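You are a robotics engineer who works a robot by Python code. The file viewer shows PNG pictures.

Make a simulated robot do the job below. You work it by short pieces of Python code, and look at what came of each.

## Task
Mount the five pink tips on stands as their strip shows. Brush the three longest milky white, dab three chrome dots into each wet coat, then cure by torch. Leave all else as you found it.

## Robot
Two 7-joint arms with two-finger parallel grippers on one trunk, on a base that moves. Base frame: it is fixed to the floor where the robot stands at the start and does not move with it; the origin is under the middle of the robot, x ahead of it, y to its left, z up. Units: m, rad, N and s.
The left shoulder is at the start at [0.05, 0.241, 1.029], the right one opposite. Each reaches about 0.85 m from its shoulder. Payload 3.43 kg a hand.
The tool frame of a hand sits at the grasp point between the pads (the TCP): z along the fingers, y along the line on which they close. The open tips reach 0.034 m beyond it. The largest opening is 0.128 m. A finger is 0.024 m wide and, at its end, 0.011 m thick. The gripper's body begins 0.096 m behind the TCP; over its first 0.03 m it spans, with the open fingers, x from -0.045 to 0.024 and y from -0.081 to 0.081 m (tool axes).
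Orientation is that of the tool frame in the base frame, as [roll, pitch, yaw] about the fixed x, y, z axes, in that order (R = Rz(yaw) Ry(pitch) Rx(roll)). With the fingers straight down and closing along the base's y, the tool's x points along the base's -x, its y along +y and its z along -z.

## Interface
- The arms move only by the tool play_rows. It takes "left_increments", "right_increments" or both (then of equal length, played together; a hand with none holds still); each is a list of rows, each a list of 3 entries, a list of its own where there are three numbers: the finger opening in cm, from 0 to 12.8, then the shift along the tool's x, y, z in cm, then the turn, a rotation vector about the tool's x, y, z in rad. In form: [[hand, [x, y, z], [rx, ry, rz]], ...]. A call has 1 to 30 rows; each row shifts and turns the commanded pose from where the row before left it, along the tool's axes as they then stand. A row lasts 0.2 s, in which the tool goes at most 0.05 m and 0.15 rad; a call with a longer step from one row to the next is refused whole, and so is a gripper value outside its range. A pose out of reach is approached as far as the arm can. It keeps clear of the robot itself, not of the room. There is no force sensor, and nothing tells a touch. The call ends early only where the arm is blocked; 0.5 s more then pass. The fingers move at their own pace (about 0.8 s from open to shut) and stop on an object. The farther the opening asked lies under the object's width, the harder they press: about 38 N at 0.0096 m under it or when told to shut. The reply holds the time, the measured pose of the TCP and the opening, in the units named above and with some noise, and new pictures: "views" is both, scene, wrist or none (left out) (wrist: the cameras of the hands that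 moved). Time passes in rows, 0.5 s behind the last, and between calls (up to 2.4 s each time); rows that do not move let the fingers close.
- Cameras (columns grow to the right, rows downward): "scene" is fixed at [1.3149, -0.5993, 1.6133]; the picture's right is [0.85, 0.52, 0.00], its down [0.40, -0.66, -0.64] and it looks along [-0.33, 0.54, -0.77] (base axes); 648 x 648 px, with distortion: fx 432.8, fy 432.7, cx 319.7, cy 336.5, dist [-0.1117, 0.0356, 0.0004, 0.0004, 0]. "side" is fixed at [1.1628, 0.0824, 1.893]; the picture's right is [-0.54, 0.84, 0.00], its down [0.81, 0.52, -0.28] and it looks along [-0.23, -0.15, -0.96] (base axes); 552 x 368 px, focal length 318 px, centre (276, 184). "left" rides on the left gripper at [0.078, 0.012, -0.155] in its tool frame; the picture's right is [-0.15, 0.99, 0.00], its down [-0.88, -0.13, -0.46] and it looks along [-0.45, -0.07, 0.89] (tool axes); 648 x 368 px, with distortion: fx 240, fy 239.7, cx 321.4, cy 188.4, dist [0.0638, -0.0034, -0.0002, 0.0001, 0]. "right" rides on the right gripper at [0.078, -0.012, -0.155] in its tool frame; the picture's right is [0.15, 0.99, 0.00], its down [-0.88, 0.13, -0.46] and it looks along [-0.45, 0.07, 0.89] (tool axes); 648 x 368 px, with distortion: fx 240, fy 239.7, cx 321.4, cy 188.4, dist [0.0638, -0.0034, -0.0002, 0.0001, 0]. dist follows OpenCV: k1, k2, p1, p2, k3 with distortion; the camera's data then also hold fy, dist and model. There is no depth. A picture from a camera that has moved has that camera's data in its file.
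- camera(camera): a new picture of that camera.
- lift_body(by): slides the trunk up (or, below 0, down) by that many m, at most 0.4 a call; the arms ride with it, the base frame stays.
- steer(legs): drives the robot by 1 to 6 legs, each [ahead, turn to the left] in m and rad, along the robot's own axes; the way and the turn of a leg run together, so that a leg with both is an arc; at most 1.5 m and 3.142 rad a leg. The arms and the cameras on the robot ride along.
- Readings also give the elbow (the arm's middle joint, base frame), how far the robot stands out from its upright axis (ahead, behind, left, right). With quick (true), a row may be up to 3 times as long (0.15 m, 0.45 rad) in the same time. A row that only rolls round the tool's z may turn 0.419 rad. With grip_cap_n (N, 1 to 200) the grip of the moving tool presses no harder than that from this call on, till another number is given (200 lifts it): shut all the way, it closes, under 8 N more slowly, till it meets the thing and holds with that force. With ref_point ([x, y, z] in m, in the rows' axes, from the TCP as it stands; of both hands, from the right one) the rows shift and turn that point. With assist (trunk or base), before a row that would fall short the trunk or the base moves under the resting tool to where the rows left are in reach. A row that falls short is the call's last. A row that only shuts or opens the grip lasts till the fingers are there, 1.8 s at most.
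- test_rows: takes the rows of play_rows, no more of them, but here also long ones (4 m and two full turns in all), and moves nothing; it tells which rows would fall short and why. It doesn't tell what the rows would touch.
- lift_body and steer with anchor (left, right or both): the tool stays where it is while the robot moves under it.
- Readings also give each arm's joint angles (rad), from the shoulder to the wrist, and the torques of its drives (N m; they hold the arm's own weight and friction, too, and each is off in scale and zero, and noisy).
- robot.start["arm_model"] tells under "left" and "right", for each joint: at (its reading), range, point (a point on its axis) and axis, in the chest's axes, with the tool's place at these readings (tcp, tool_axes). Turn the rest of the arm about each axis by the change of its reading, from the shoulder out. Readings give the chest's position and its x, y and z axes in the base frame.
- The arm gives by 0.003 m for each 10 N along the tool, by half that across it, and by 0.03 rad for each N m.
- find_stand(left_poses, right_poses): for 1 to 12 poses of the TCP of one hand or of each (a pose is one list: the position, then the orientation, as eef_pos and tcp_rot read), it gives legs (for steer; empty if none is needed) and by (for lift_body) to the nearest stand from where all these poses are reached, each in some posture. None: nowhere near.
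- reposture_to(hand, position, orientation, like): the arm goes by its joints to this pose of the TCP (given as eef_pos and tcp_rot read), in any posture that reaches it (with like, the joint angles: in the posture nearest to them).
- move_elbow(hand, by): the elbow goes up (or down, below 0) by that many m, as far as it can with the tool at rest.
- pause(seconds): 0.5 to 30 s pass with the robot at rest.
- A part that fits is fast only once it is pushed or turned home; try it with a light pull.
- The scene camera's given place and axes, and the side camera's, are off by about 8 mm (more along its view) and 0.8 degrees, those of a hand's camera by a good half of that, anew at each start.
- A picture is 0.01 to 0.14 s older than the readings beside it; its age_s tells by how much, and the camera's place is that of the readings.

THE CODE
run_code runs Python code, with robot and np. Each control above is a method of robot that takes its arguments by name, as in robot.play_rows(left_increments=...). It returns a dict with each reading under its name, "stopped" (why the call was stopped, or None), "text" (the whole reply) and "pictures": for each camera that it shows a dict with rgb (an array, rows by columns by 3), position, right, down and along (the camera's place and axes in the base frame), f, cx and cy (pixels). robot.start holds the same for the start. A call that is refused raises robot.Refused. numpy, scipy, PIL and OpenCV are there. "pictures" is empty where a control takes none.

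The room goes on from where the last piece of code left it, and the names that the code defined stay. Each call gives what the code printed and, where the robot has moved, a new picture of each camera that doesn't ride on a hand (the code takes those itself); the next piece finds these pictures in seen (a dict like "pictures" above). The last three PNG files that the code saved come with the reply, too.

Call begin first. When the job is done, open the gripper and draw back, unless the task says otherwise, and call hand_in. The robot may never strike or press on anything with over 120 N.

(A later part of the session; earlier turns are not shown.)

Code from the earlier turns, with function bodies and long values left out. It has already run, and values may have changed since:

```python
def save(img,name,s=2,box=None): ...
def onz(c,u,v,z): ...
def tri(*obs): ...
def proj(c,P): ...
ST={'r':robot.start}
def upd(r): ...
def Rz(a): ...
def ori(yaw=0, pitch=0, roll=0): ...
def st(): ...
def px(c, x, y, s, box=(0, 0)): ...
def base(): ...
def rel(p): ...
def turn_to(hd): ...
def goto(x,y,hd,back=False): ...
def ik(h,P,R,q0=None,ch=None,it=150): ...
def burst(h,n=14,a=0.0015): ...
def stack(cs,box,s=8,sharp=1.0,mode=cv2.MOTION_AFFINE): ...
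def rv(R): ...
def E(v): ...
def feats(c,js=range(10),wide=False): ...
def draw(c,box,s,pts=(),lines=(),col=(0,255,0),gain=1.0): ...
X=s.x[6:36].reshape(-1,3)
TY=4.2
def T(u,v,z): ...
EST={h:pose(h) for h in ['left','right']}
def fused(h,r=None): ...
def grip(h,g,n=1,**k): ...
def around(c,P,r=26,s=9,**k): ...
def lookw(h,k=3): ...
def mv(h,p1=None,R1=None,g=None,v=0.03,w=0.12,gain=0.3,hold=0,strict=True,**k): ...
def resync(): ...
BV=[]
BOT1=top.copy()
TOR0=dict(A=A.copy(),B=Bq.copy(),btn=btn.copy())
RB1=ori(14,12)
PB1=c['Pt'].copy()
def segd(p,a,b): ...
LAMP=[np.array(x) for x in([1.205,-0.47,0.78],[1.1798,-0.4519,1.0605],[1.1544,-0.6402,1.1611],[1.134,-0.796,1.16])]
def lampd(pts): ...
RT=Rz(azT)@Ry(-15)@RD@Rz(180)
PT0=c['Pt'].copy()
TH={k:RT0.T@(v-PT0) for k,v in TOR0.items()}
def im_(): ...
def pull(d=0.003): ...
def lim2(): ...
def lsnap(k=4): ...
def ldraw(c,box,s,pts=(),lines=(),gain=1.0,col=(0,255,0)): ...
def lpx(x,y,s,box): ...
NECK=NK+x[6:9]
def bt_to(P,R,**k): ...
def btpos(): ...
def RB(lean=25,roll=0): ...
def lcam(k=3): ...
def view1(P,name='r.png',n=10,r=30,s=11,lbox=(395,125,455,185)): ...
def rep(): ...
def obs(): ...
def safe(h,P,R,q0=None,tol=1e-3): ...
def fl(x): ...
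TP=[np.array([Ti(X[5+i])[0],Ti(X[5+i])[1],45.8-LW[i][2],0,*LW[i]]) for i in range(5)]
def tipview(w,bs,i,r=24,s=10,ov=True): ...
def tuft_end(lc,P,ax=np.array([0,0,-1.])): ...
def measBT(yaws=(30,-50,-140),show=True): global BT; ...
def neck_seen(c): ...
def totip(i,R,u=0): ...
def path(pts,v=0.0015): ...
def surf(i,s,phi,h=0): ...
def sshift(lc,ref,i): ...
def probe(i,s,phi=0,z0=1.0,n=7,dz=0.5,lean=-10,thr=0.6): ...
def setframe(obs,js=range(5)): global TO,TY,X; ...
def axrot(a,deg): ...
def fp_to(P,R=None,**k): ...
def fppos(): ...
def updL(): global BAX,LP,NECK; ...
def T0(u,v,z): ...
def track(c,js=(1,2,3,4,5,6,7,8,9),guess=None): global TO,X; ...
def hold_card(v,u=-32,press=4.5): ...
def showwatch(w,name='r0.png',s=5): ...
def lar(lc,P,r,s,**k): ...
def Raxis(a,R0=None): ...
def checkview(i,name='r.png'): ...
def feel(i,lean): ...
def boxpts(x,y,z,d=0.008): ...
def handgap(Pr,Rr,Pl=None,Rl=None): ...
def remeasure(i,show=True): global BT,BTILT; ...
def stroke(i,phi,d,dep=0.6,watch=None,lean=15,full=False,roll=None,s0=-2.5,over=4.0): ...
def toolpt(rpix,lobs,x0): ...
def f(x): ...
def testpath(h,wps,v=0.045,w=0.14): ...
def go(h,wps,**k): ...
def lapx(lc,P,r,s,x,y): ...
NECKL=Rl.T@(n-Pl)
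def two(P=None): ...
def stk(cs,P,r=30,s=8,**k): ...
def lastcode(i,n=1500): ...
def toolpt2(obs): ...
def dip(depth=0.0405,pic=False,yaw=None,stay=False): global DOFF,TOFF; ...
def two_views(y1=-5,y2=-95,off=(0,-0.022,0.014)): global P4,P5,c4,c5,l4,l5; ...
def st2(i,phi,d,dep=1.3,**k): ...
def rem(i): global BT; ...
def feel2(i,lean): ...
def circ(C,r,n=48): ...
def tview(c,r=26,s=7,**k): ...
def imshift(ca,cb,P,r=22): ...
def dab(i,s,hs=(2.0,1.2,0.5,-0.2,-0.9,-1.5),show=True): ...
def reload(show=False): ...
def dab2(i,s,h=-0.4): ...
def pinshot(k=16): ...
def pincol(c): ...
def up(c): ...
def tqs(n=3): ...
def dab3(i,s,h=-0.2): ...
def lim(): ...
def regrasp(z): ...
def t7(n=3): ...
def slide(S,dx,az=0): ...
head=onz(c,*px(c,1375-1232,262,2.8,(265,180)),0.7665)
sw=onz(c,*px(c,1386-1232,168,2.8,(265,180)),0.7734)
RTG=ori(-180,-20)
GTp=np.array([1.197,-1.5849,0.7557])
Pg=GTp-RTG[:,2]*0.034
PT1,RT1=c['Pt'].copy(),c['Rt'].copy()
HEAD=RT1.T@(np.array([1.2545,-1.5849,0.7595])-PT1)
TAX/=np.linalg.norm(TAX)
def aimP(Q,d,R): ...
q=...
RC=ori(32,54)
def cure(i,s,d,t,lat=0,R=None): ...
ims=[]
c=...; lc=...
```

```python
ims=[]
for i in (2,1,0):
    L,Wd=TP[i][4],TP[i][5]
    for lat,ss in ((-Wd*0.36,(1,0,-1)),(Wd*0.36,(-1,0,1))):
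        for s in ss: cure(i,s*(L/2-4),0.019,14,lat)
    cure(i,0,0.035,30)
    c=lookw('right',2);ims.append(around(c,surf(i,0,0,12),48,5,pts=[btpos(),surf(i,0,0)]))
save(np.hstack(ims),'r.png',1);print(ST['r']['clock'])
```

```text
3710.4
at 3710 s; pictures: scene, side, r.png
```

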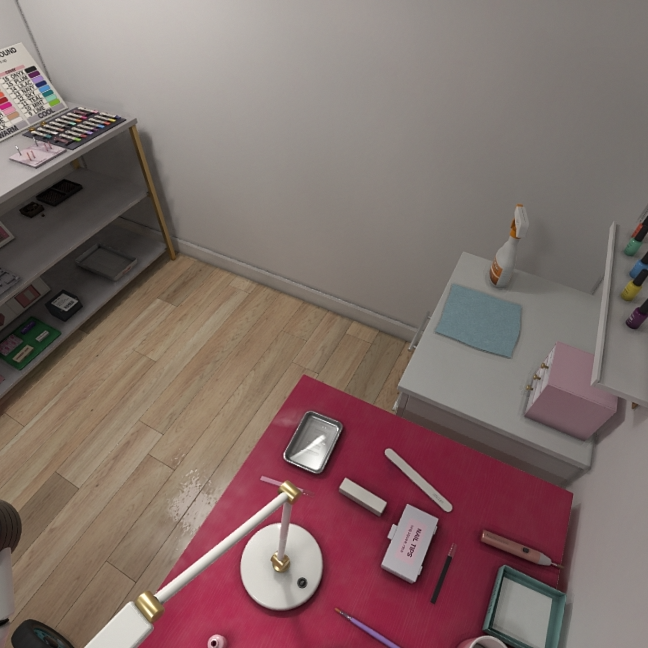

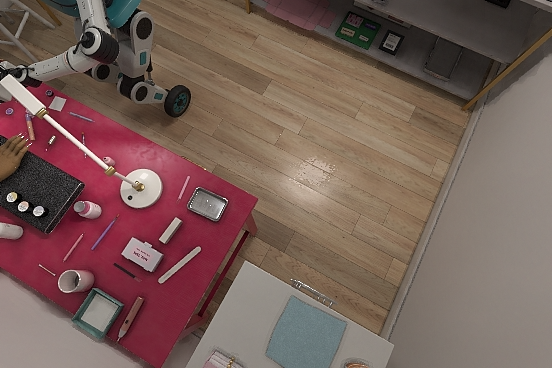

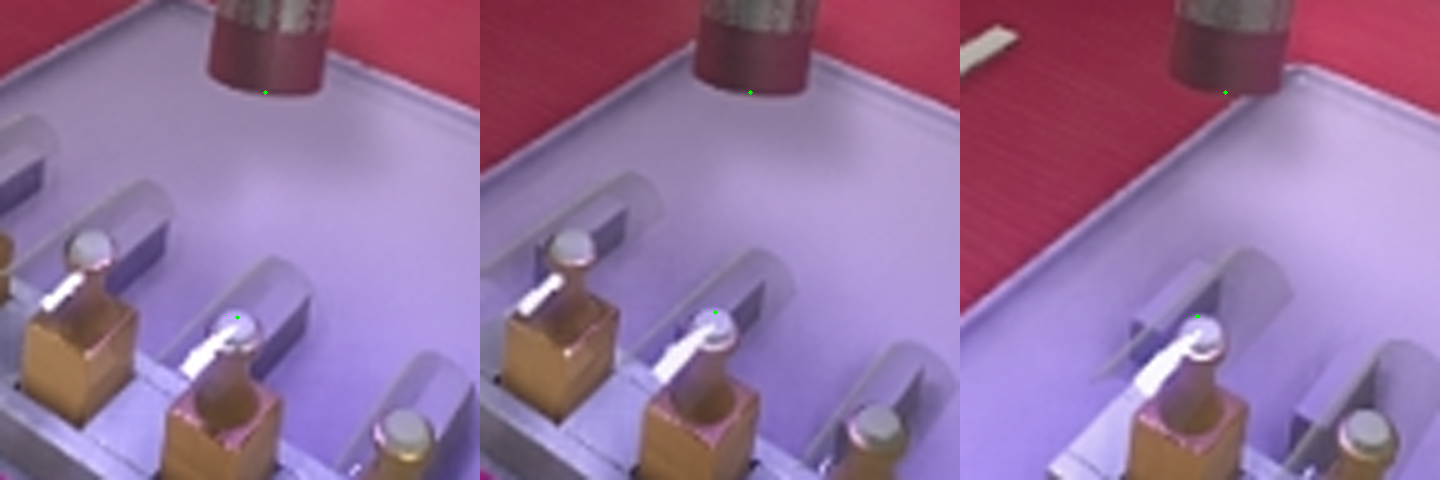

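```python
ims=[]
for i in (0,1,2):
    L=TP[i][4]
    for s in (-1,-0.33,0.33,1):
        cure(i,s*(L/2-4),0.013,12)
    c=lookw('right',2);ims.append(around(c,surf(i,0,0,8),48,5,pts=[btpos(),surf(i,0,0)]))
    mv('right',aimP(surf(i,0,0),0.025,RC),RC,v=0.012)
mv('right',aimP(surf(2,0,0),0.07,RC),RC,v=0.015)
save(np.hstack(ims),'r.png',1);print(ST['r']['clock'])
```

```text
3869.5
at 3869 s; pictures: scene, side, r.png
```

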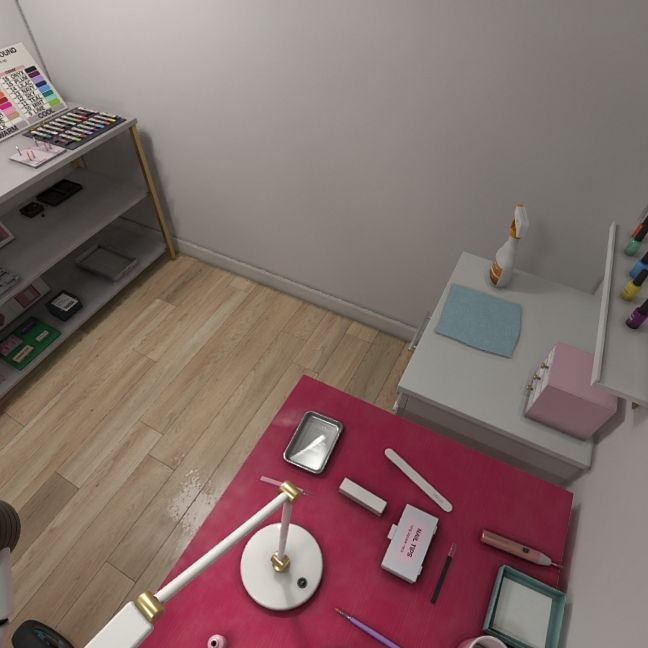

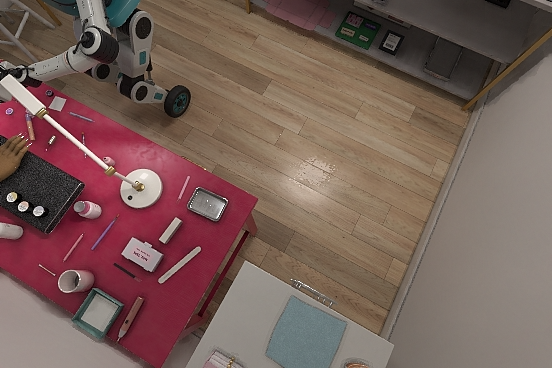

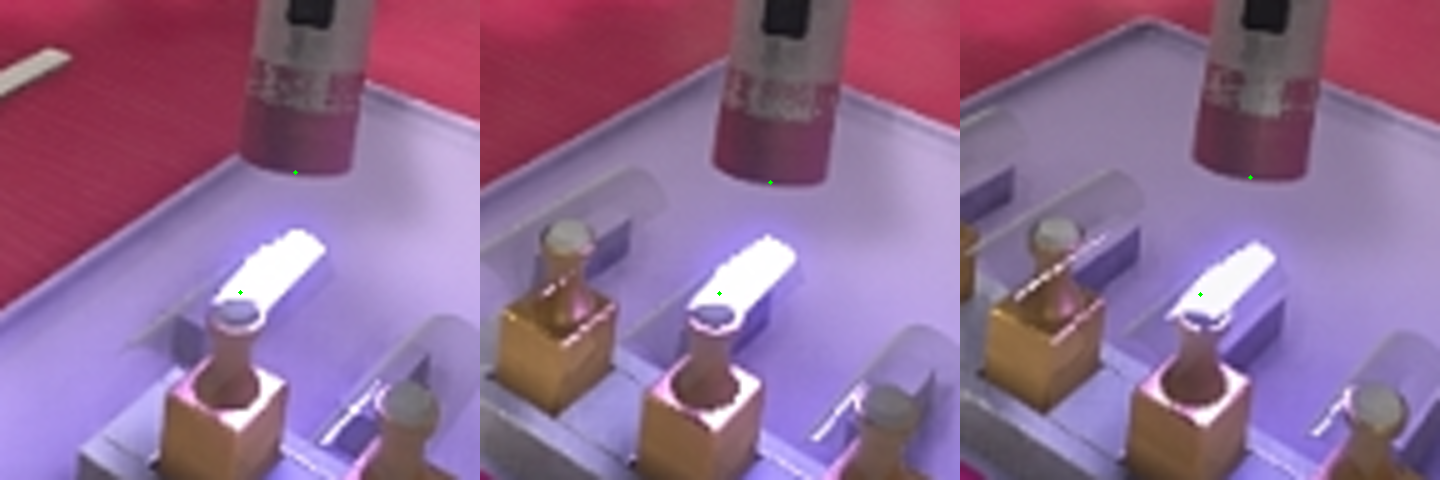

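```python
go('right',[((1.21,-1.48,0.96),ori(18,35)),((1.19,-1.52,0.96),ori(10,0))],v=0.02,w=0.1)
mv('right',(1.19,-1.55,0.96),ori(-100,0),v=0.025,w=0.12)
mv('right',PT1+[0,0,0.12],RTG,v=0.025,w=0.12)
mv('right',PT1+[0,0,0.012],RTG,v=0.02,hold=1);c=lookw('right',2);t0=c['tq'];ims=[around(c,GTp+[0.02,0,0.01],56,4,gain=1.3,pts=[btpos()])]
mv('right',PT1+[0,0,-0.0003],RTG,v=0.003,hold=1,gain=0);print(fused('right')[0]-PT1,np.array(ST['r']['right_joint torques'])-t0)
grip('right',2.2,2);upd(robot.pause(seconds=1));grip('right',3.2,2);c=lookw('right',2);ims.append(around(c,GTp+[0.02,0,0.01],56,4,gain=1.3))
mv('right',PT1-RTG[:,2]*0.045,RTG,v=0.01,hold=1);c=lookw('right',3);ims.append(around(c,GTp+[0.02,0,0.01],56,4,gain=1.3,pts=[(1.2257,-1.586,0.7734)]))
save(np.hstack(ims),'r.png',1.1)
```

```text
[0.0003 0.0004 0.0004] [-1.4  -0.22 -0.19 -0.2  -0.05 -0.1   0.04]
at 3889 s; pictures: scene, side, r.png
```

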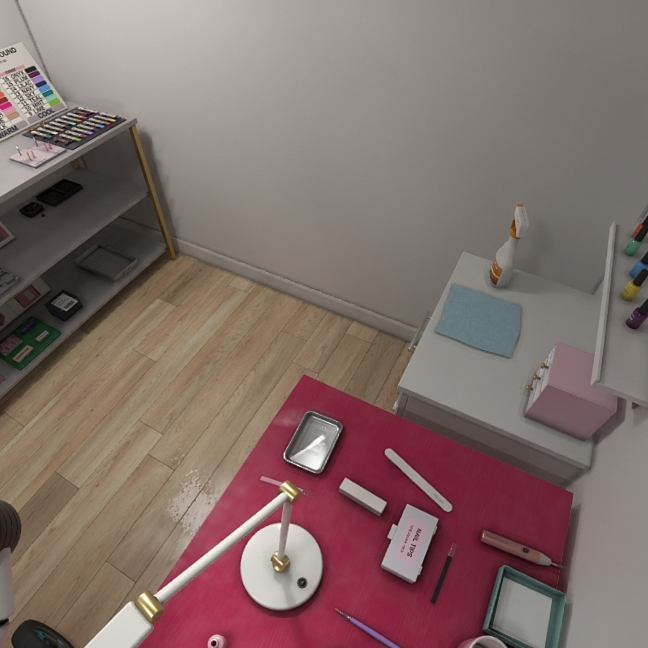

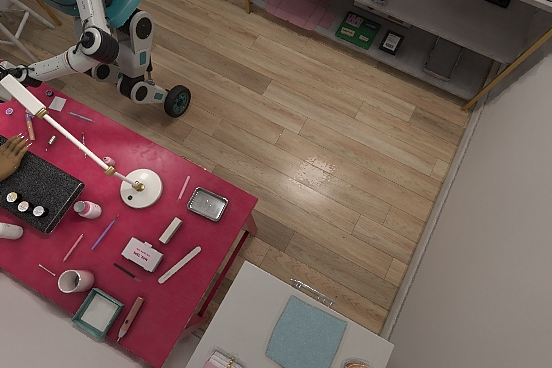

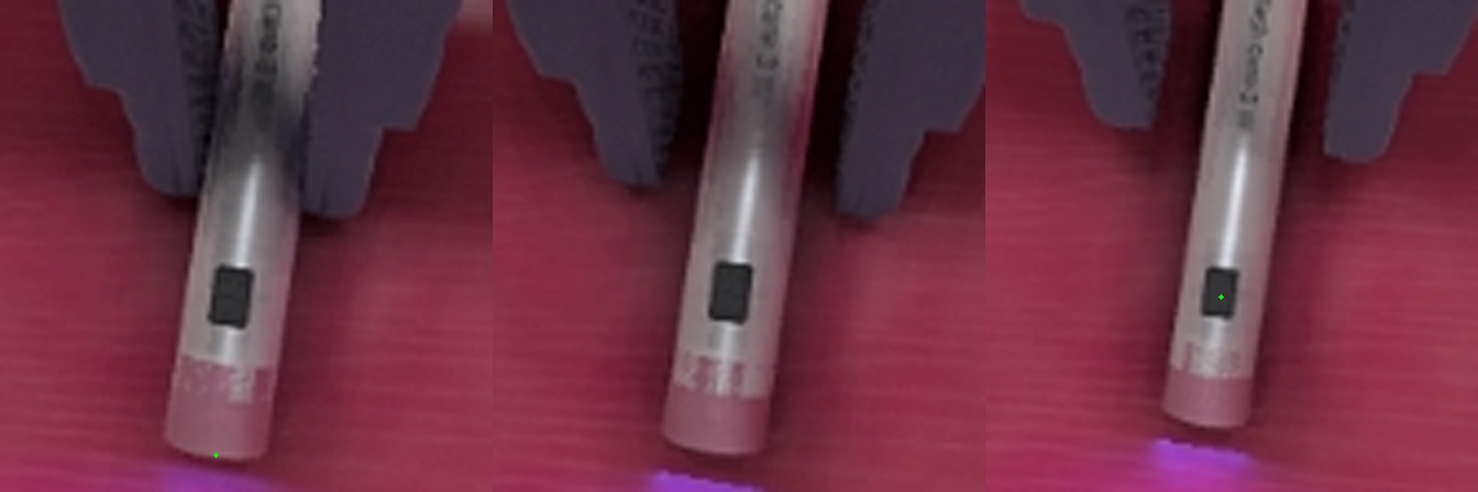

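```python
c=slide(np.array([1.2255,-1.586,0.7734]),-0.0078)
print(onz(c,*px(c,150,150,2.8,(265,180)),0.7734))
```

```text
press [ 1.2267 -1.5867  0.8077] [-3.2 -1.5]
drag [ 1.2239 -1.5868  0.8087] [-4.8 -2.5]
drag [ 1.2201 -1.5864  0.8081] [-4.5 -2.6]
[ 1.2111 -1.5901  0.7734]
at 3901 s; pictures: scene, side, r.png
```

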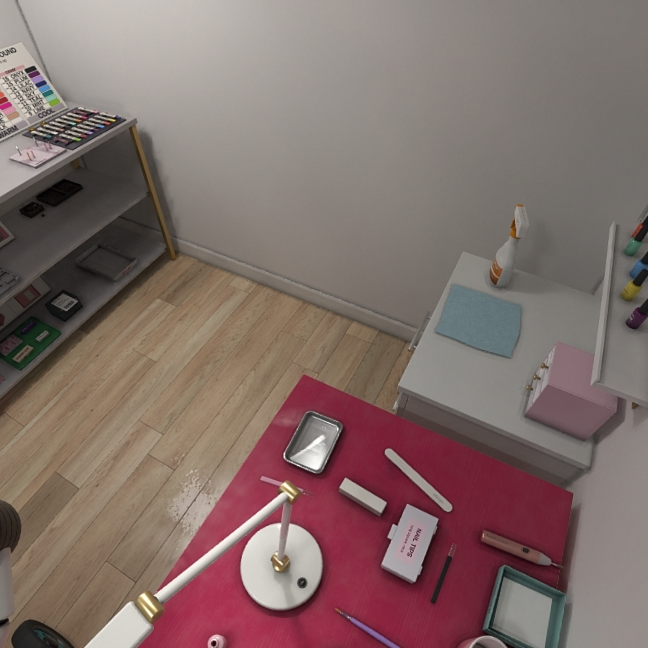

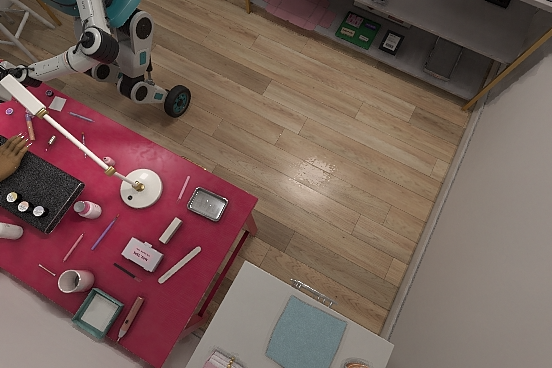

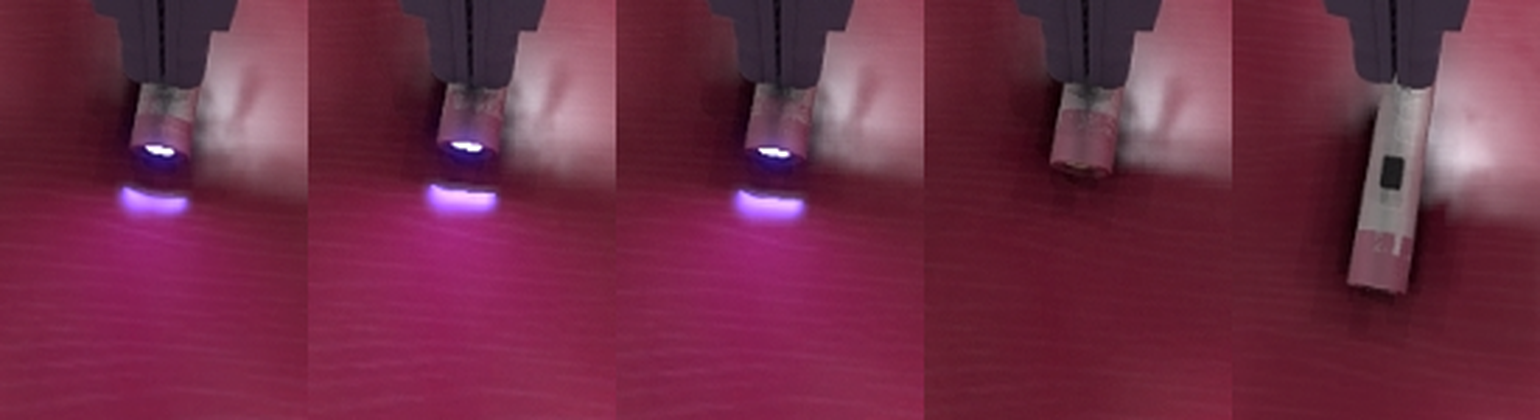

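```python
mv('right',(1.19,-1.54,0.92),ori(-100),v=0.03,g=7)
go('right',[(T(50,0,0.85),ori(TY,0))],v=0.03,hold=1);c1=lookw('right',3);track(c1,range(10))
cs=burst('right',14);c=cs[-1];u,v=proj(c,T(-8,0,0.78));x,y=int(647-u),int(367-v)
save(stack(cs,(x-105,y-55,x+105,min(y+55,367)),7),'a.png',1)
go('right',[(T(45,0,0.89),ori(15,30)),(T(45,0,0.865),ori(TY+4,55))],v=0.02,hold=1);c2=lookw('right',3)
cs=burst('right',14);c=cs[-1];u,v=proj(c,T(0,0,0.785));x,y=int(647-u),int(367-v)
save(np.clip(stack(cs,(x-135,y-50,x+135,min(y+50,367)),6)*1.2,0,255).astype(np.uint8),'b.png',1)
print([(j,np.round(np.array(uv)-proj(c2,X[j]),1)) for j,uv,a in feats(c2,range(10))])
```

```text
frame shift (u,v) mm [1.8 0.7 0. ] turn 2.27 res [0.4 0.2 0.2 0.3 0.2 0.3 0.3 0.4]
frame shift (u,v) mm [1.8 0.7 0. ] turn 2.32 res [0.4 0.2 0.2 0.2 0.2 0.3 0.3 0.5 0.3]
[(5, array([-1. ,  1.5])), (6, array([0.5, 0.8])), (7, array([-0.2,  0.4])), (8, array([-0.6, -0.6]))]
at 3928 s; pictures: scene, side, a.png, b.png
```

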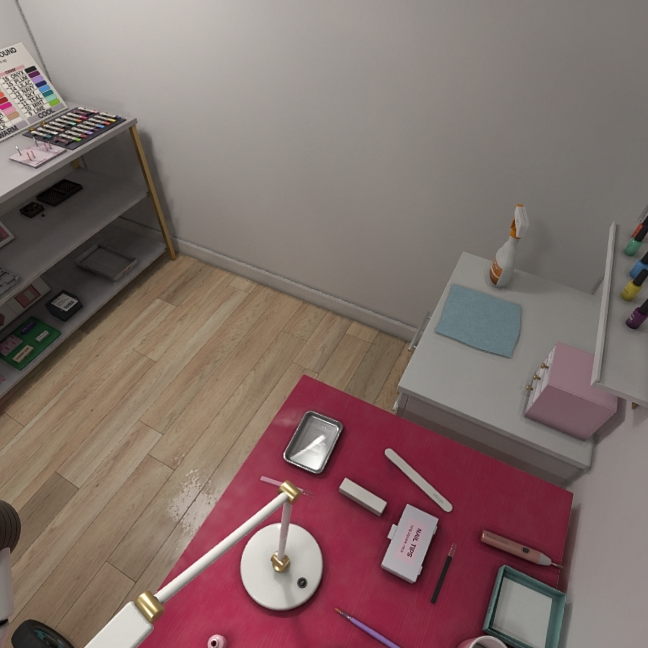

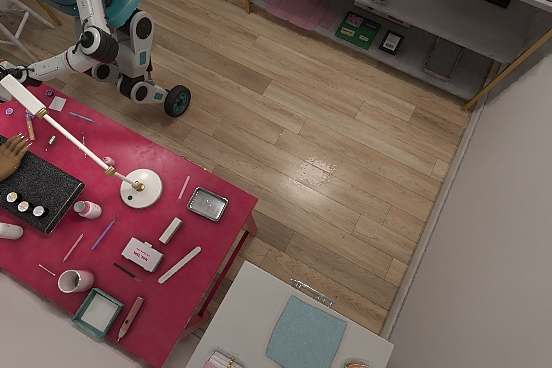

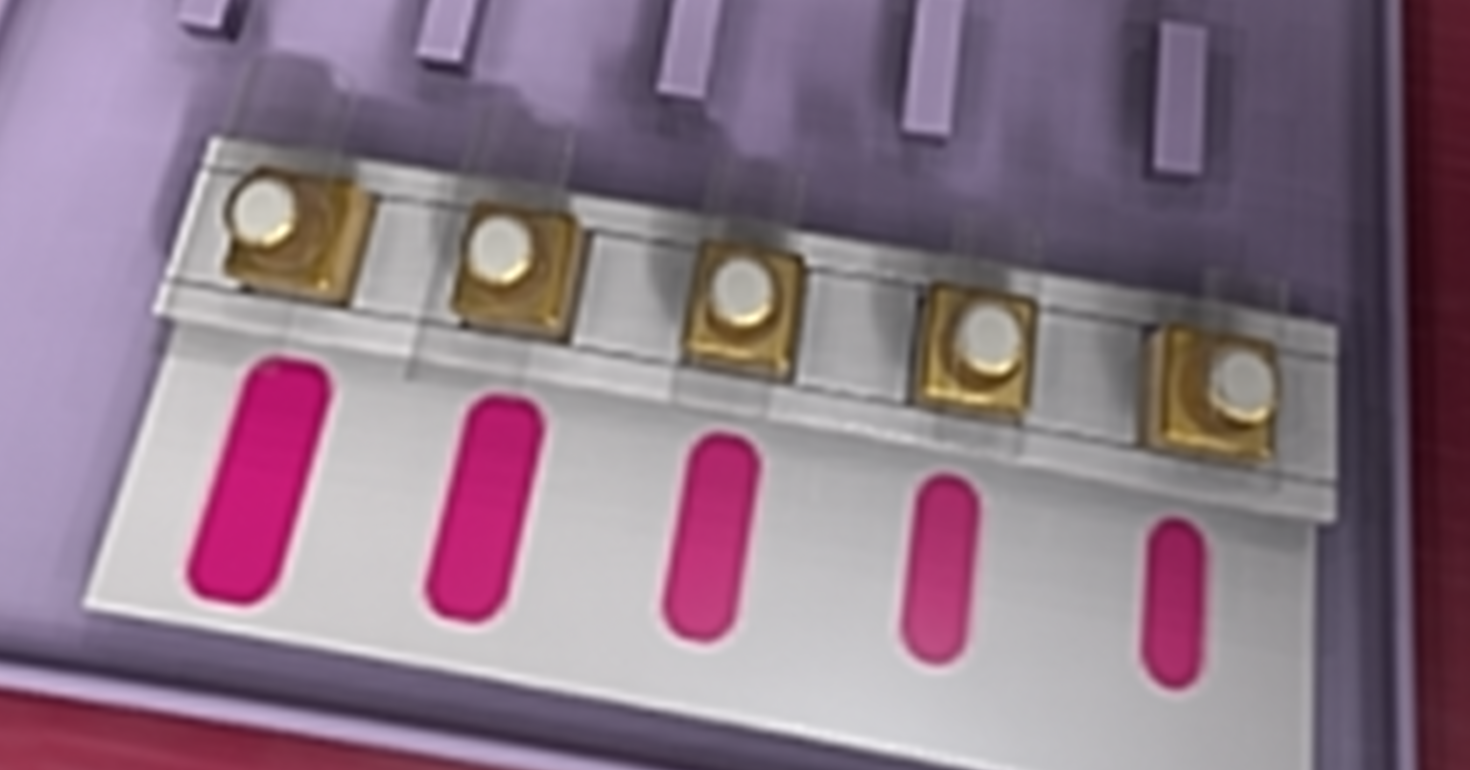

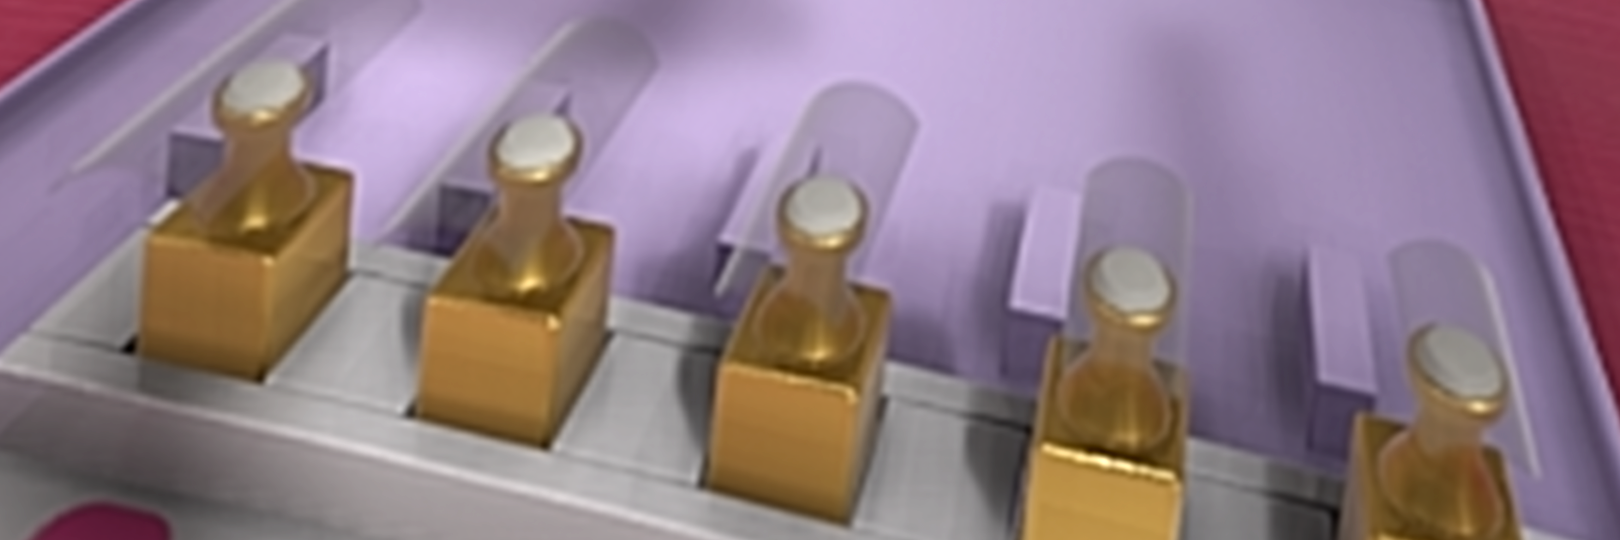

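```python
go('right',[(T(45,-20,0.93),ori(10,30)),((1.19,-1.52,0.94),ori(0,0))],v=0.025,g=3.6)
mv('right',(1.19,-1.56,0.93),ori(-100,0),v=0.025)
RTL=ori(-180,-15);cen=np.array([1.2055,-1.5857,0.7595]);Pg=cen-RTL@(0.5*(TH['A']+TH['B']));print(Pg)
mv('right',Pg-RTL[:,2]*0.06,RTL,v=0.025,hold=1);c=lookw('right',3)
TLp=[Pg+RTL@TH['A'],Pg+RTL@TH['B']];ims=[around(c,cen,60,4,gain=1.4,pts=TLp)]
mv('right',Pg-RTL[:,2]*0.022,RTL,v=0.012,gain=0,hold=1);lookw('right',1)
mv('right',Pg+[0,0,0.0005],RTL,v=0.004,gain=0,hold=1);c=lookw('right',2);print(c['Pt']-Pg,c['tq'])
print(grip('right',0,2,grip_cap_n=24));c=lookw('right',2);ims.append(around(c,cen,60,4,gain=1.4,pts=TLp));PT2=c['Pt'].copy()
mv('right',PT2+[0,0,0.02],RTL,v=0.007);mv('right',PT2+[-0.02,0.02,0.16],RTL,v=0.025,hold=1);c=lookw('right',2)
ims.append(around(c,c['Pt']+c['Rt']@(0.5*(TH['A']+TH['B'])),60,4,gain=1.4,pts=[c['Pt']+c['Rt']@TH[k] for k in 'AB']))
save(np.hstack(ims),'r.png',1)
```

```text
[ 1.1882 -1.5858  0.7869]
[-0.0013 -0.0001  0.0016] [10.34  6.87  6.37  1.96 -0.07 -0.34  0.06]
0.0179
at 3946 s; pictures: scene, side, r.png
```

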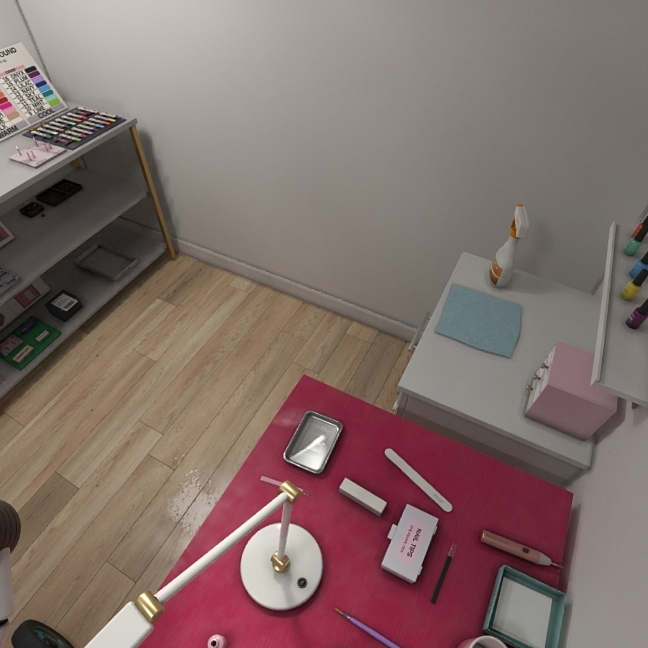

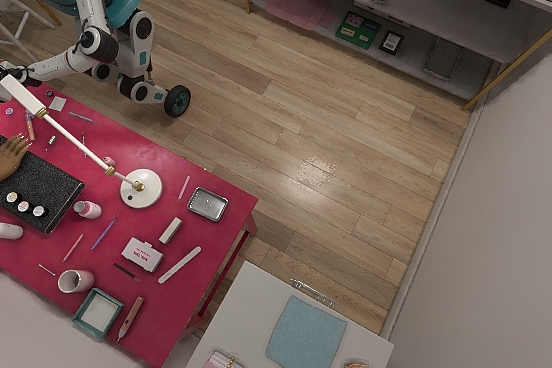

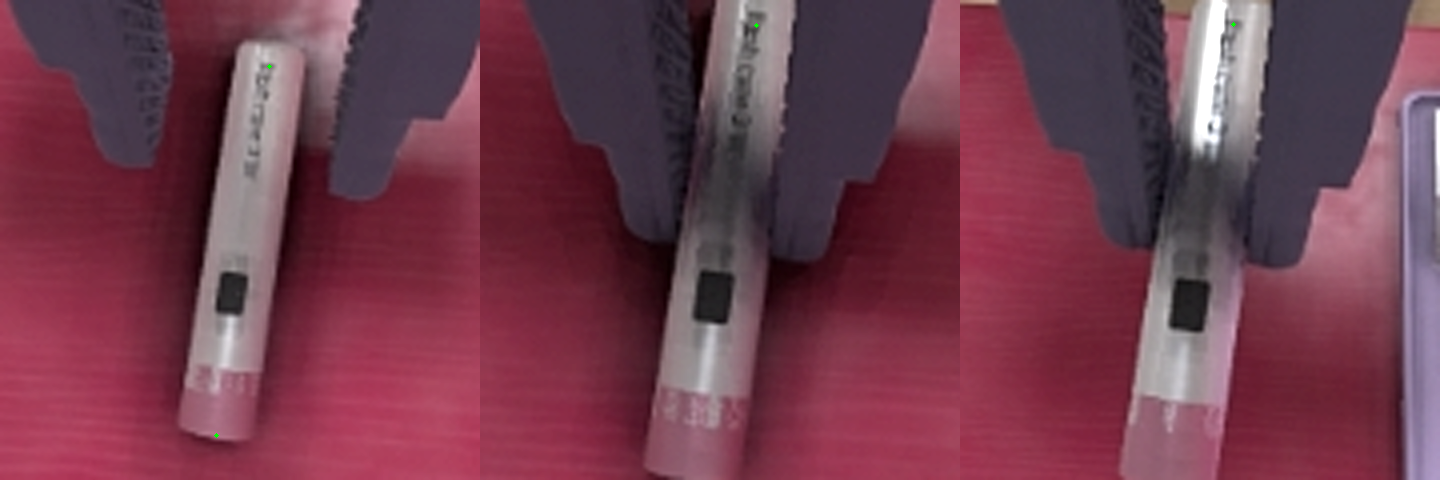

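```python
sd_=robot.camera(camera='side')['pictures']['side'];sc_=robot.camera(camera='scene')['pictures']['scene']
print('shelf leg foot',onz(sd_,465,108,0),onz(sc_,174,258,0),'shelf top corner',tri((sc_,135,121),(sd_,552,22)),onz(sd_,247,12,0))
b,h=base()
go('right',[(rel([0.43,-0.25,0.97]),ori(h-120))],v=0.03)
go('left',[(rel([0.45,0.10,0.93]),ori(h-55,72.5,180))],v=0.02,w=0.06)
st()
```

```text
shelf leg foot [-0.4168  0.5571  0.    ] [-0.4014  0.6017  0.    ] shelf top corner (array([-0.1768,  0.4599,  0.9033]), [0.0025, 0.0025]) [-0.277 -1.104  0.   ]
clock 3950.9
left_eef_pos [1.0999, -1.087, 0.9307]
left_tcp_rot [3.135, -1.263, -0.921]
left_opening 0.0244
left_joint angles [1.257, 1.218, -1.712, 2.229, 0.024, -0.101, -1.929]
left_elbow [0.8034, -0.6705, 1.0892]
right_eef_pos [1.0935, -1.4365, 0.9715]
right_tcp_rot [3.137, 0.003, 1.088]
right_opening 0.0182
right_joint angles [1.518, 0.934, -1.258, 1.904, -1.515, 1.838, -0.073]
right_elbow [0.9217, -1.6719, 1.1278]
robot x, y, heading [0.6544, -1.2022, 0.038]
chest position [0.6544, -1.2033, 1.1305]
stands out [0.497, 0.28, 0.588, 0.547]
at 3951 s; pictures: scene, side
```

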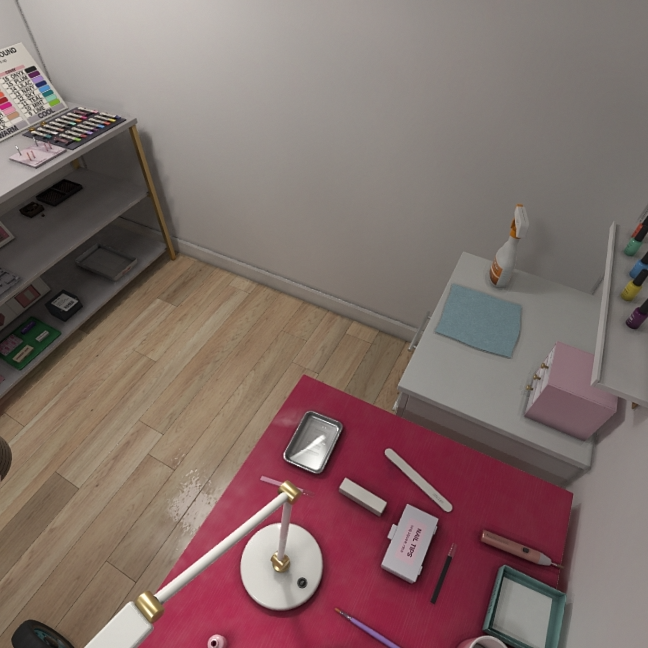

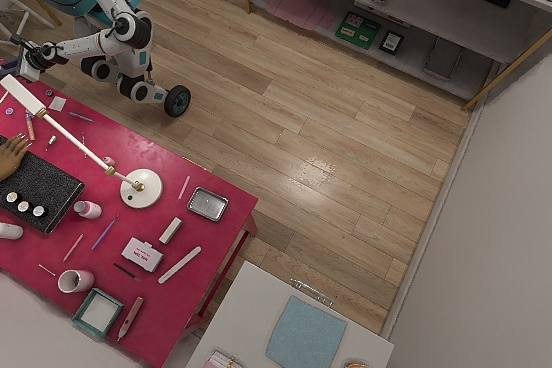

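```python
print('wall',onz(sc_,250,281,0),onz(sc_,400,335,0),onz(sd_,452,170,0),onz(sd_,395,305,0))
r=upd(robot.steer(legs=[[-0.28,0]]));print(r.get('stopped'),base())
goto(0.34,-0.11,4);resync();st()
```

```text
wall [0.0994 0.6734 0.    ] [0.9542 0.7467 0.    ] [0.0309 0.6652 0.    ] [0.937  0.7284 0.    ]
None (array([ 0.3768, -1.212 ,  0.    ]), np.float64(2.3491269600363753))
(array([ 0.3575, -0.0866,  0.    ]), np.float64(4.125296124941927))
clock 3967.3
left_eef_pos [0.8002, 0.0425, 0.93]
left_tcp_rot [3.135, -1.262, -0.888]
left_opening 0.0244
left_joint angles [1.262, 1.216, -1.716, 2.227, 0.026, -0.103, -1.927]
left_elbow [0.4929, 0.4519, 1.0905]
right_eef_pos [0.8056, -0.3064, 0.97]
right_tcp_rot [3.136, 0.003, 1.119]
right_opening 0.0182
right_joint angles [1.518, 0.932, -1.257, 1.904, -1.515, 1.84, -0.073]
right_elbow [0.6431, -0.5434, 1.1282]
robot x, y, heading [0.3575, -0.0866, 0.072]
chest position [0.3585, -0.0867, 1.132]
stands out [0.498, 0.28, 0.588, 0.547]
at 3967 s; pictures: scene, side
```

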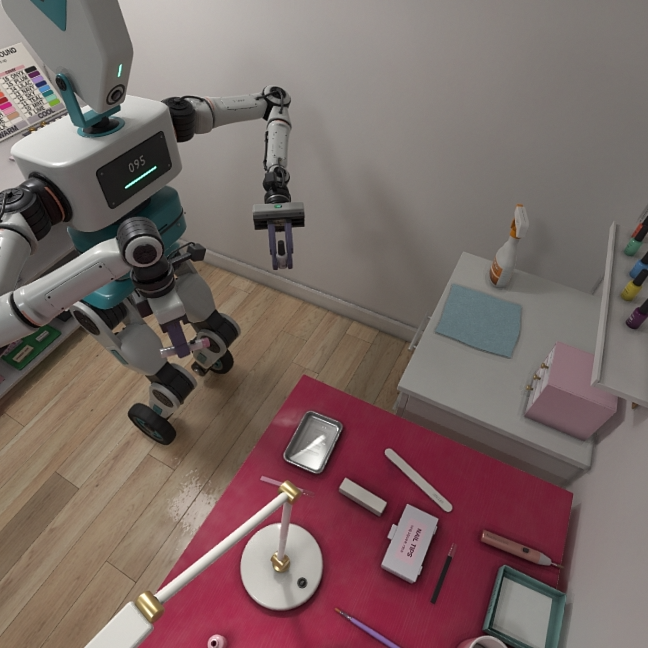

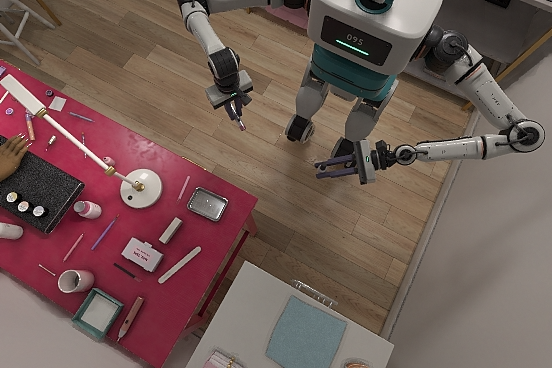

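```python
b,h=base()
go('right',[(rel([0.42,-0.15,0.97]),ori(h-125))],v=0.03)
go('left',[(rel([0.44,0.15,0.93]),ori(h-52,72.5,180))],v=0.02,w=0.06)
r=upd(robot.steer(legs=[[0.352,0]]));print(r.get('stopped'),base())
r=turn_to(19);resync();print(base(),ST['r']['right_elbow'],ST['r']['left_elbow'],EST['left'][0],EST['right'][0])
q=np.array(ST['r']['right_joint angles'])
for P in ([1.30,-0.15,0.93],PT0+[-0.04,0,0.10],PT0+[0,0,0.02],PT0):
    q,e,pts=ik('right',P,RT,q);print(q.round(2),round(e,4),round(lampd(pts),3),round(handgap(np.array(P),RT),3))
print(testpath('right',[([1.30,-0.15,0.93],RT),(PT0+[-0.04,0,0.10],RT),(PT0+[0,0,0.02],RT),(PT0,RT)]))
```

```text
None (array([ 0.7061, -0.0603,  0.    ]), np.float64(4.354479242994256))
(array([ 0.7068, -0.0594,  0.    ]), np.float64(19.308677695908745)) [1.129, -0.3613, 1.1389] [0.6391, 0.488, 1.0969] [1.0723 0.2252 0.9299] [ 1.1513 -0.0672  0.9698]
[ 1.42  0.97 -1.29  1.66 -1.64  1.47 -0.01] 0.0 0.095 0.337
[ 1.4   0.76 -1.31  1.06 -1.65  1.4  -0.41] 0.0 0.097 0.408
[ 1.32  0.55 -1.31  0.61 -1.64  1.26 -0.67] 0.0 0.139 0.432
[ 1.29  0.52 -1.31  0.56 -1.63  1.23 -0.7 ] 0.0 0.146 0.433
True
at 3973 s; pictures: scene, side
```

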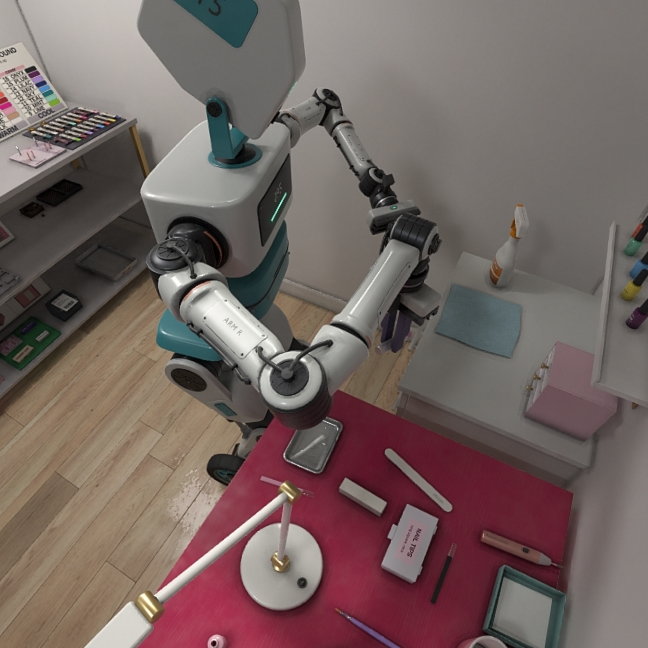

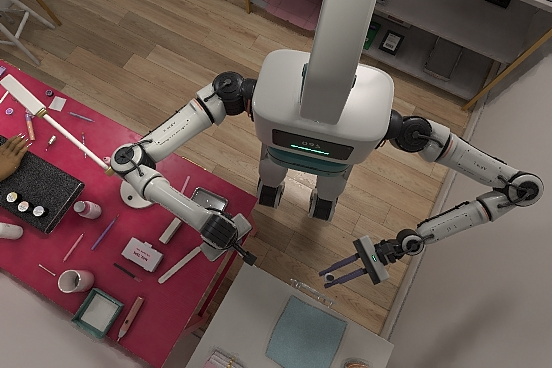

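```python
wps=[([1.24,-0.02,0.97],ori(-118,-5)),([1.34,-0.03,0.94],RT),([1.41,-0.10,0.88],RT),(PT0+[0,0,0.025],RT)]
q=np.array(ST['r']['right_joint angles']);p0,R0=EST['right'];dm=[]
for P,R in wps:
    for t in (0.33,0.67,1):
        q,e,pts=ik('right',p0+(np.array(P)-p0)*t,R0@E(rv(R0.T@R)*t),q);dm.append((round(float(lampd(pts)),3),round(float(e),3)))
    p0,R0=np.array(P),R
print(dm)
assert min(d for d,e in dm)>0.105
for P,R in wps:
    go('right',[(P,R)],v=0.02);el=np.array(ST['r']['right_elbow']);print(el,round(min(segd(el,LAMP[i],LAMP[i+1]) for i in range(3)),3))
c=lookw('right',3)
file0=onz(BV[0],*px(BV[0],0,0,1),0.75)
save(draw(c,(180,140,470,368),4,pts=[TOR0['A'],TOR0['B'],BOT1*[1,1,0]+[0,0,0.75]],gain=1.4),'a.png',1)
```

```text
[(0.137, 0.0), (0.148, 0.0), (0.16, 0.0), (0.153, 0.0), (0.147, 0.0), (0.145, 0.0), (0.137, 0.0), (0.133, 0.0), (0.134, 0.0), (0.129, 0.0), (0.13, 0.0), (0.138, 0.0)]
[ 1.1376 -0.3162  1.1389] 0.162
[ 1.137  -0.3282  1.1157] 0.142
[ 1.138  -0.3289  1.0964] 0.135
[ 1.134  -0.3188  1.0711] 0.141
at 3980 s; pictures: scene, side, a.png
```

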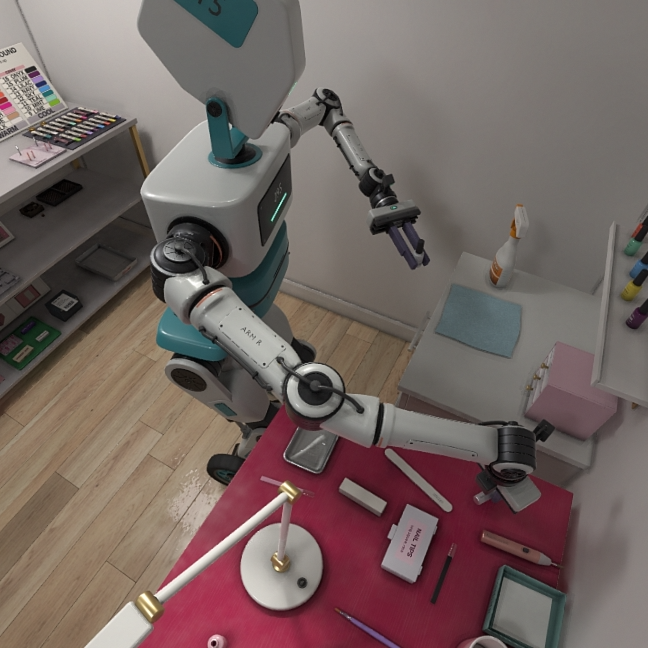

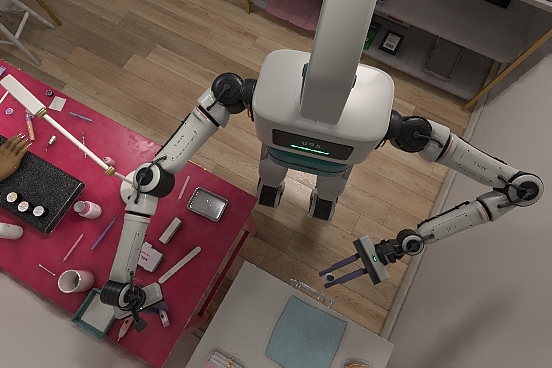

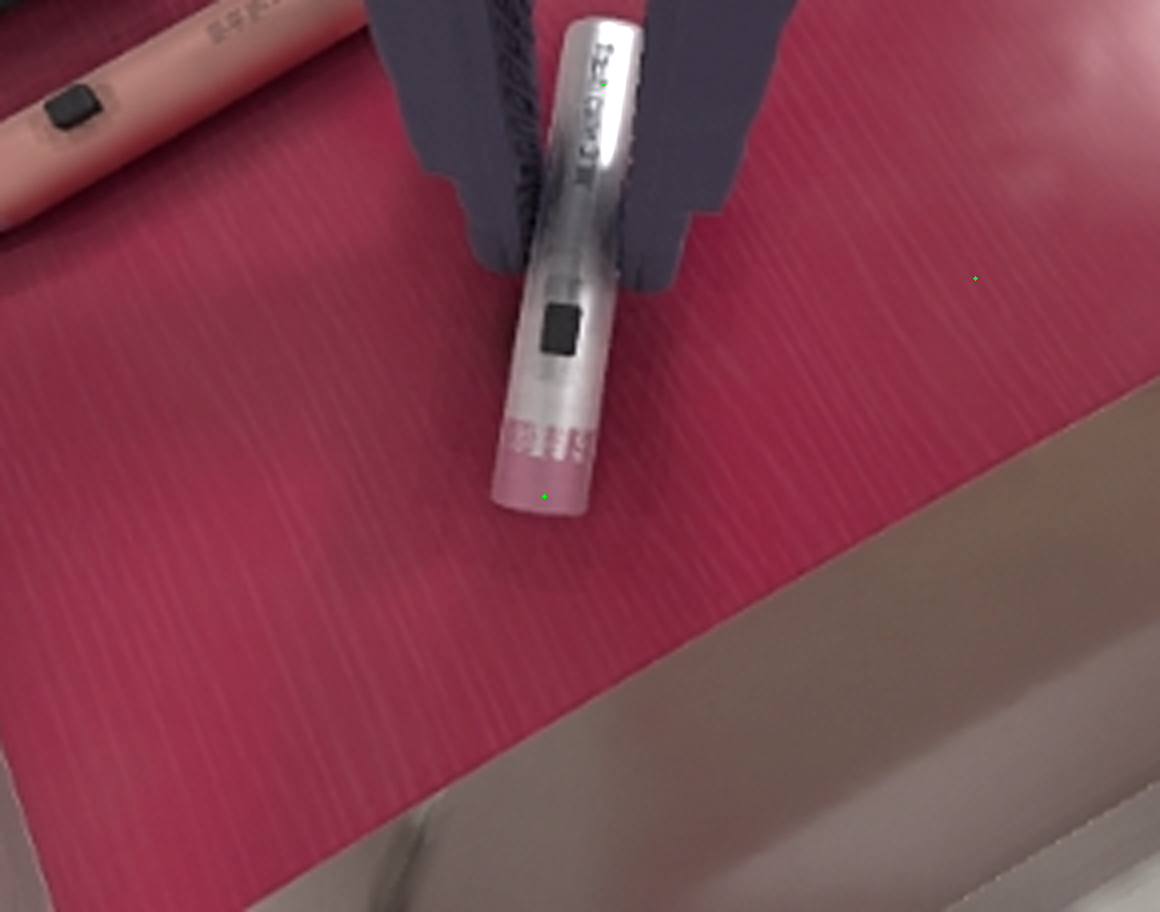

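```python
Pd=np.r_[PT0[:2],PT2[2]];print(Pd)
mv('right',Pd+[0,0,0.006],RT,v=0.006,hold=1);c=lookw('right',1);t0=c['tq']
for dz in (0.002,0.0005,-0.0008,-0.002):
    mv('right',Pd+[0,0,dz],RT,v=0.002,hold=1,gain=0);d=np.array(ST['r']['right_joint torques'])-t0;print(dz,(fused('right')[0]-Pd).round(4),d[[0,2]].round(1))
    if d[0]<-1.0: break
grip('right',2.15,2);upd(robot.pause(seconds=1.5));grip('right',3.0,2);upd(robot.pause(seconds=1))
ims=[around(lookw('right',2),0.5*(TOR0['A']+TOR0['B']),66,4,gain=1.4,pts=[TOR0['A'],TOR0['B']])]
mv('right',Pd-RT[:,2]*0.045,RT,v=0.008,hold=1);upd(robot.pause(seconds=2))
ims.append(around(lookw('right',2),0.5*(TOR0['A']+TOR0['B']),66,4,gain=1.4,pts=[TOR0['A'],TOR0['B']]))
save(np.hstack(ims),'a.png',1.2)
go('right',wps[:3][::-1],v=0.025)
```

```text
[ 1.4496 -0.1768  0.7887]
0.002 [0.0006 0.0006 0.0037] [-0.3 -0.3]
0.0005 [0.001  0.0006 0.0004] [-0.3 -0.1]
-0.0008 [ 0.0008  0.0002 -0.0007] [-0.5 -0.2]
-0.002 [ 0.0009 -0.     -0.001 ] [-0.6 -0.8]
at 3998 s; pictures: scene, side, a.png
```

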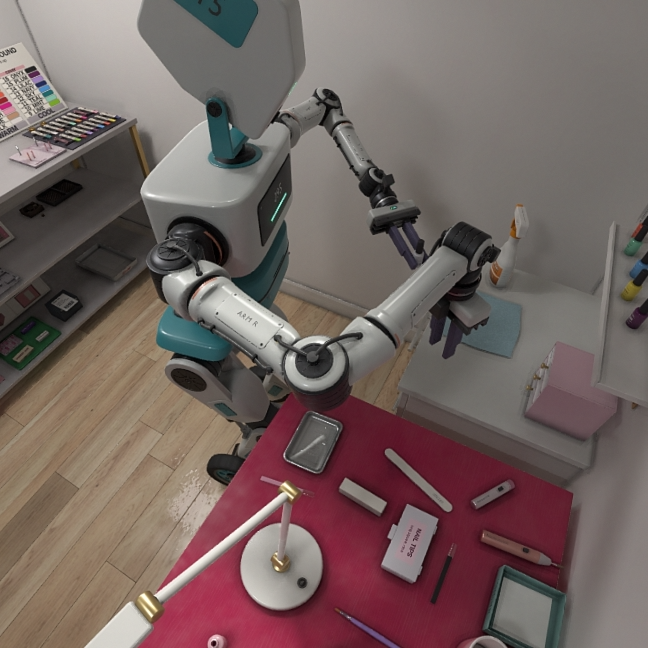

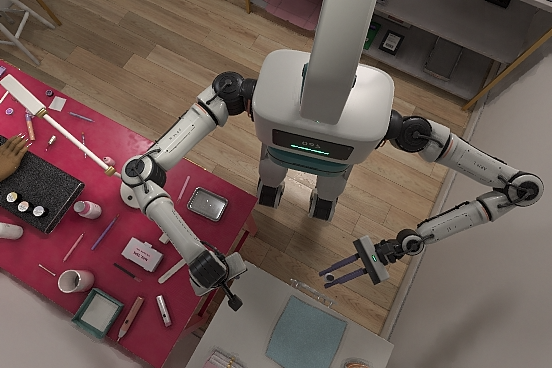

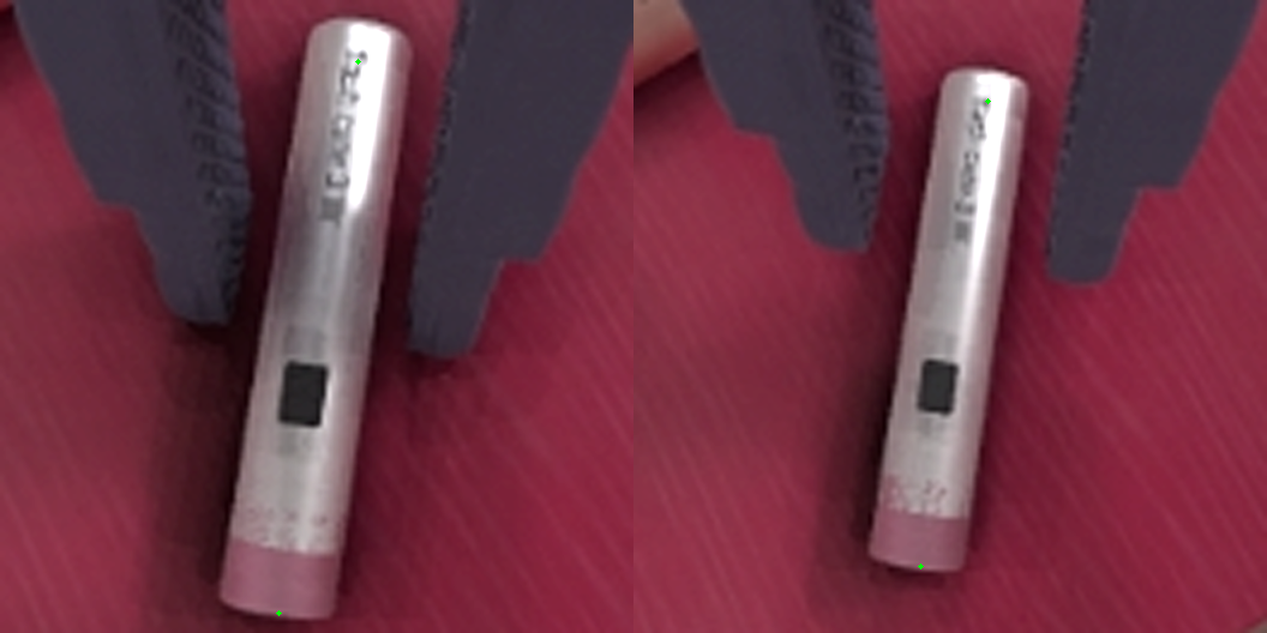

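```python
YL=-33.4;RLb=ori(YL,72.5,180);RRb=ori(YL-151.6,12)
NKb=rel([0.47,0.03,0.91]);PLb=NKb-RLb@NECKL;print(NKb,safe('left',PLb,RLb).round(2))
Gb=NKb+[0,0,0.0212-0.0169];Pgb=Gb-RRb[:,2]*0.022
q=np.array(ST['r']['right_joint angles'])
for P,R in [(Pgb+[0,-0.04,0.09],RRb),(Pgb,RRb),(np.array([1.25,-0.03,0.97]),ori(-100,12)),(np.array([1.30,-0.04,0.95]),ori(-20,12)),(PB1+[-0.02,0.04,0.07],RB1),(PB1,RB1)]:
    q,e,pts=ik('right',P,R,q);print(q.round(2),round(e,4),round(lampd(pts),3),round(handgap(P,R,PLb,RLb),3))
go('right',[(Pgb+[0.03,-0.05,0.10],ori(-160,8))],v=0.025,g=3.8)
go('left',[(PLb,RLb)],v=0.015,w=0.06,hold=1);updL()
go('right',[(Pgb-RRb[:,2]*0.05,RRb)],v=0.015,hold=1)
c=lookw('right');lc=lcam(3);Pq=NECK+[0,0,0.01]
save(np.hstack([around(c,Pq,36,8,pts=[NECK+BAX*0.0212],gain=1.4),lar(lc,Pq,36,8,pts=[NECK+BAX*0.0212],gain=1.4)]),'d.png',1)
```

```text
[1.1404 0.1244 0.91  ] [ 0.88  0.98 -1.45  2.14 -0.07 -0.29 -2.  ]
[ 1.66  0.16 -1.29  1.25 -1.36  1.88  1.58] 0.0 0.276 0.098
[ 1.53  0.06 -1.38  1.15 -1.47  1.73  1.53] 0.0 0.291 0.007
[ 1.63  0.34 -1.44  1.24 -1.6   1.93 -0.17] 0.0 0.221 0.141
[ 1.63  0.49 -1.5   1.41 -1.75  1.68 -1.56] 0.0 0.18 0.191
[ 1.53  0.65 -1.52  1.37 -1.76  1.45 -2.33] 0.0 0.129 0.207
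[ 1.42  0.71 -1.55  1.3  -1.8   1.3  -2.43] 0.0 0.106 0.222
at 4004 s; pictures: scene, side, d.png
```

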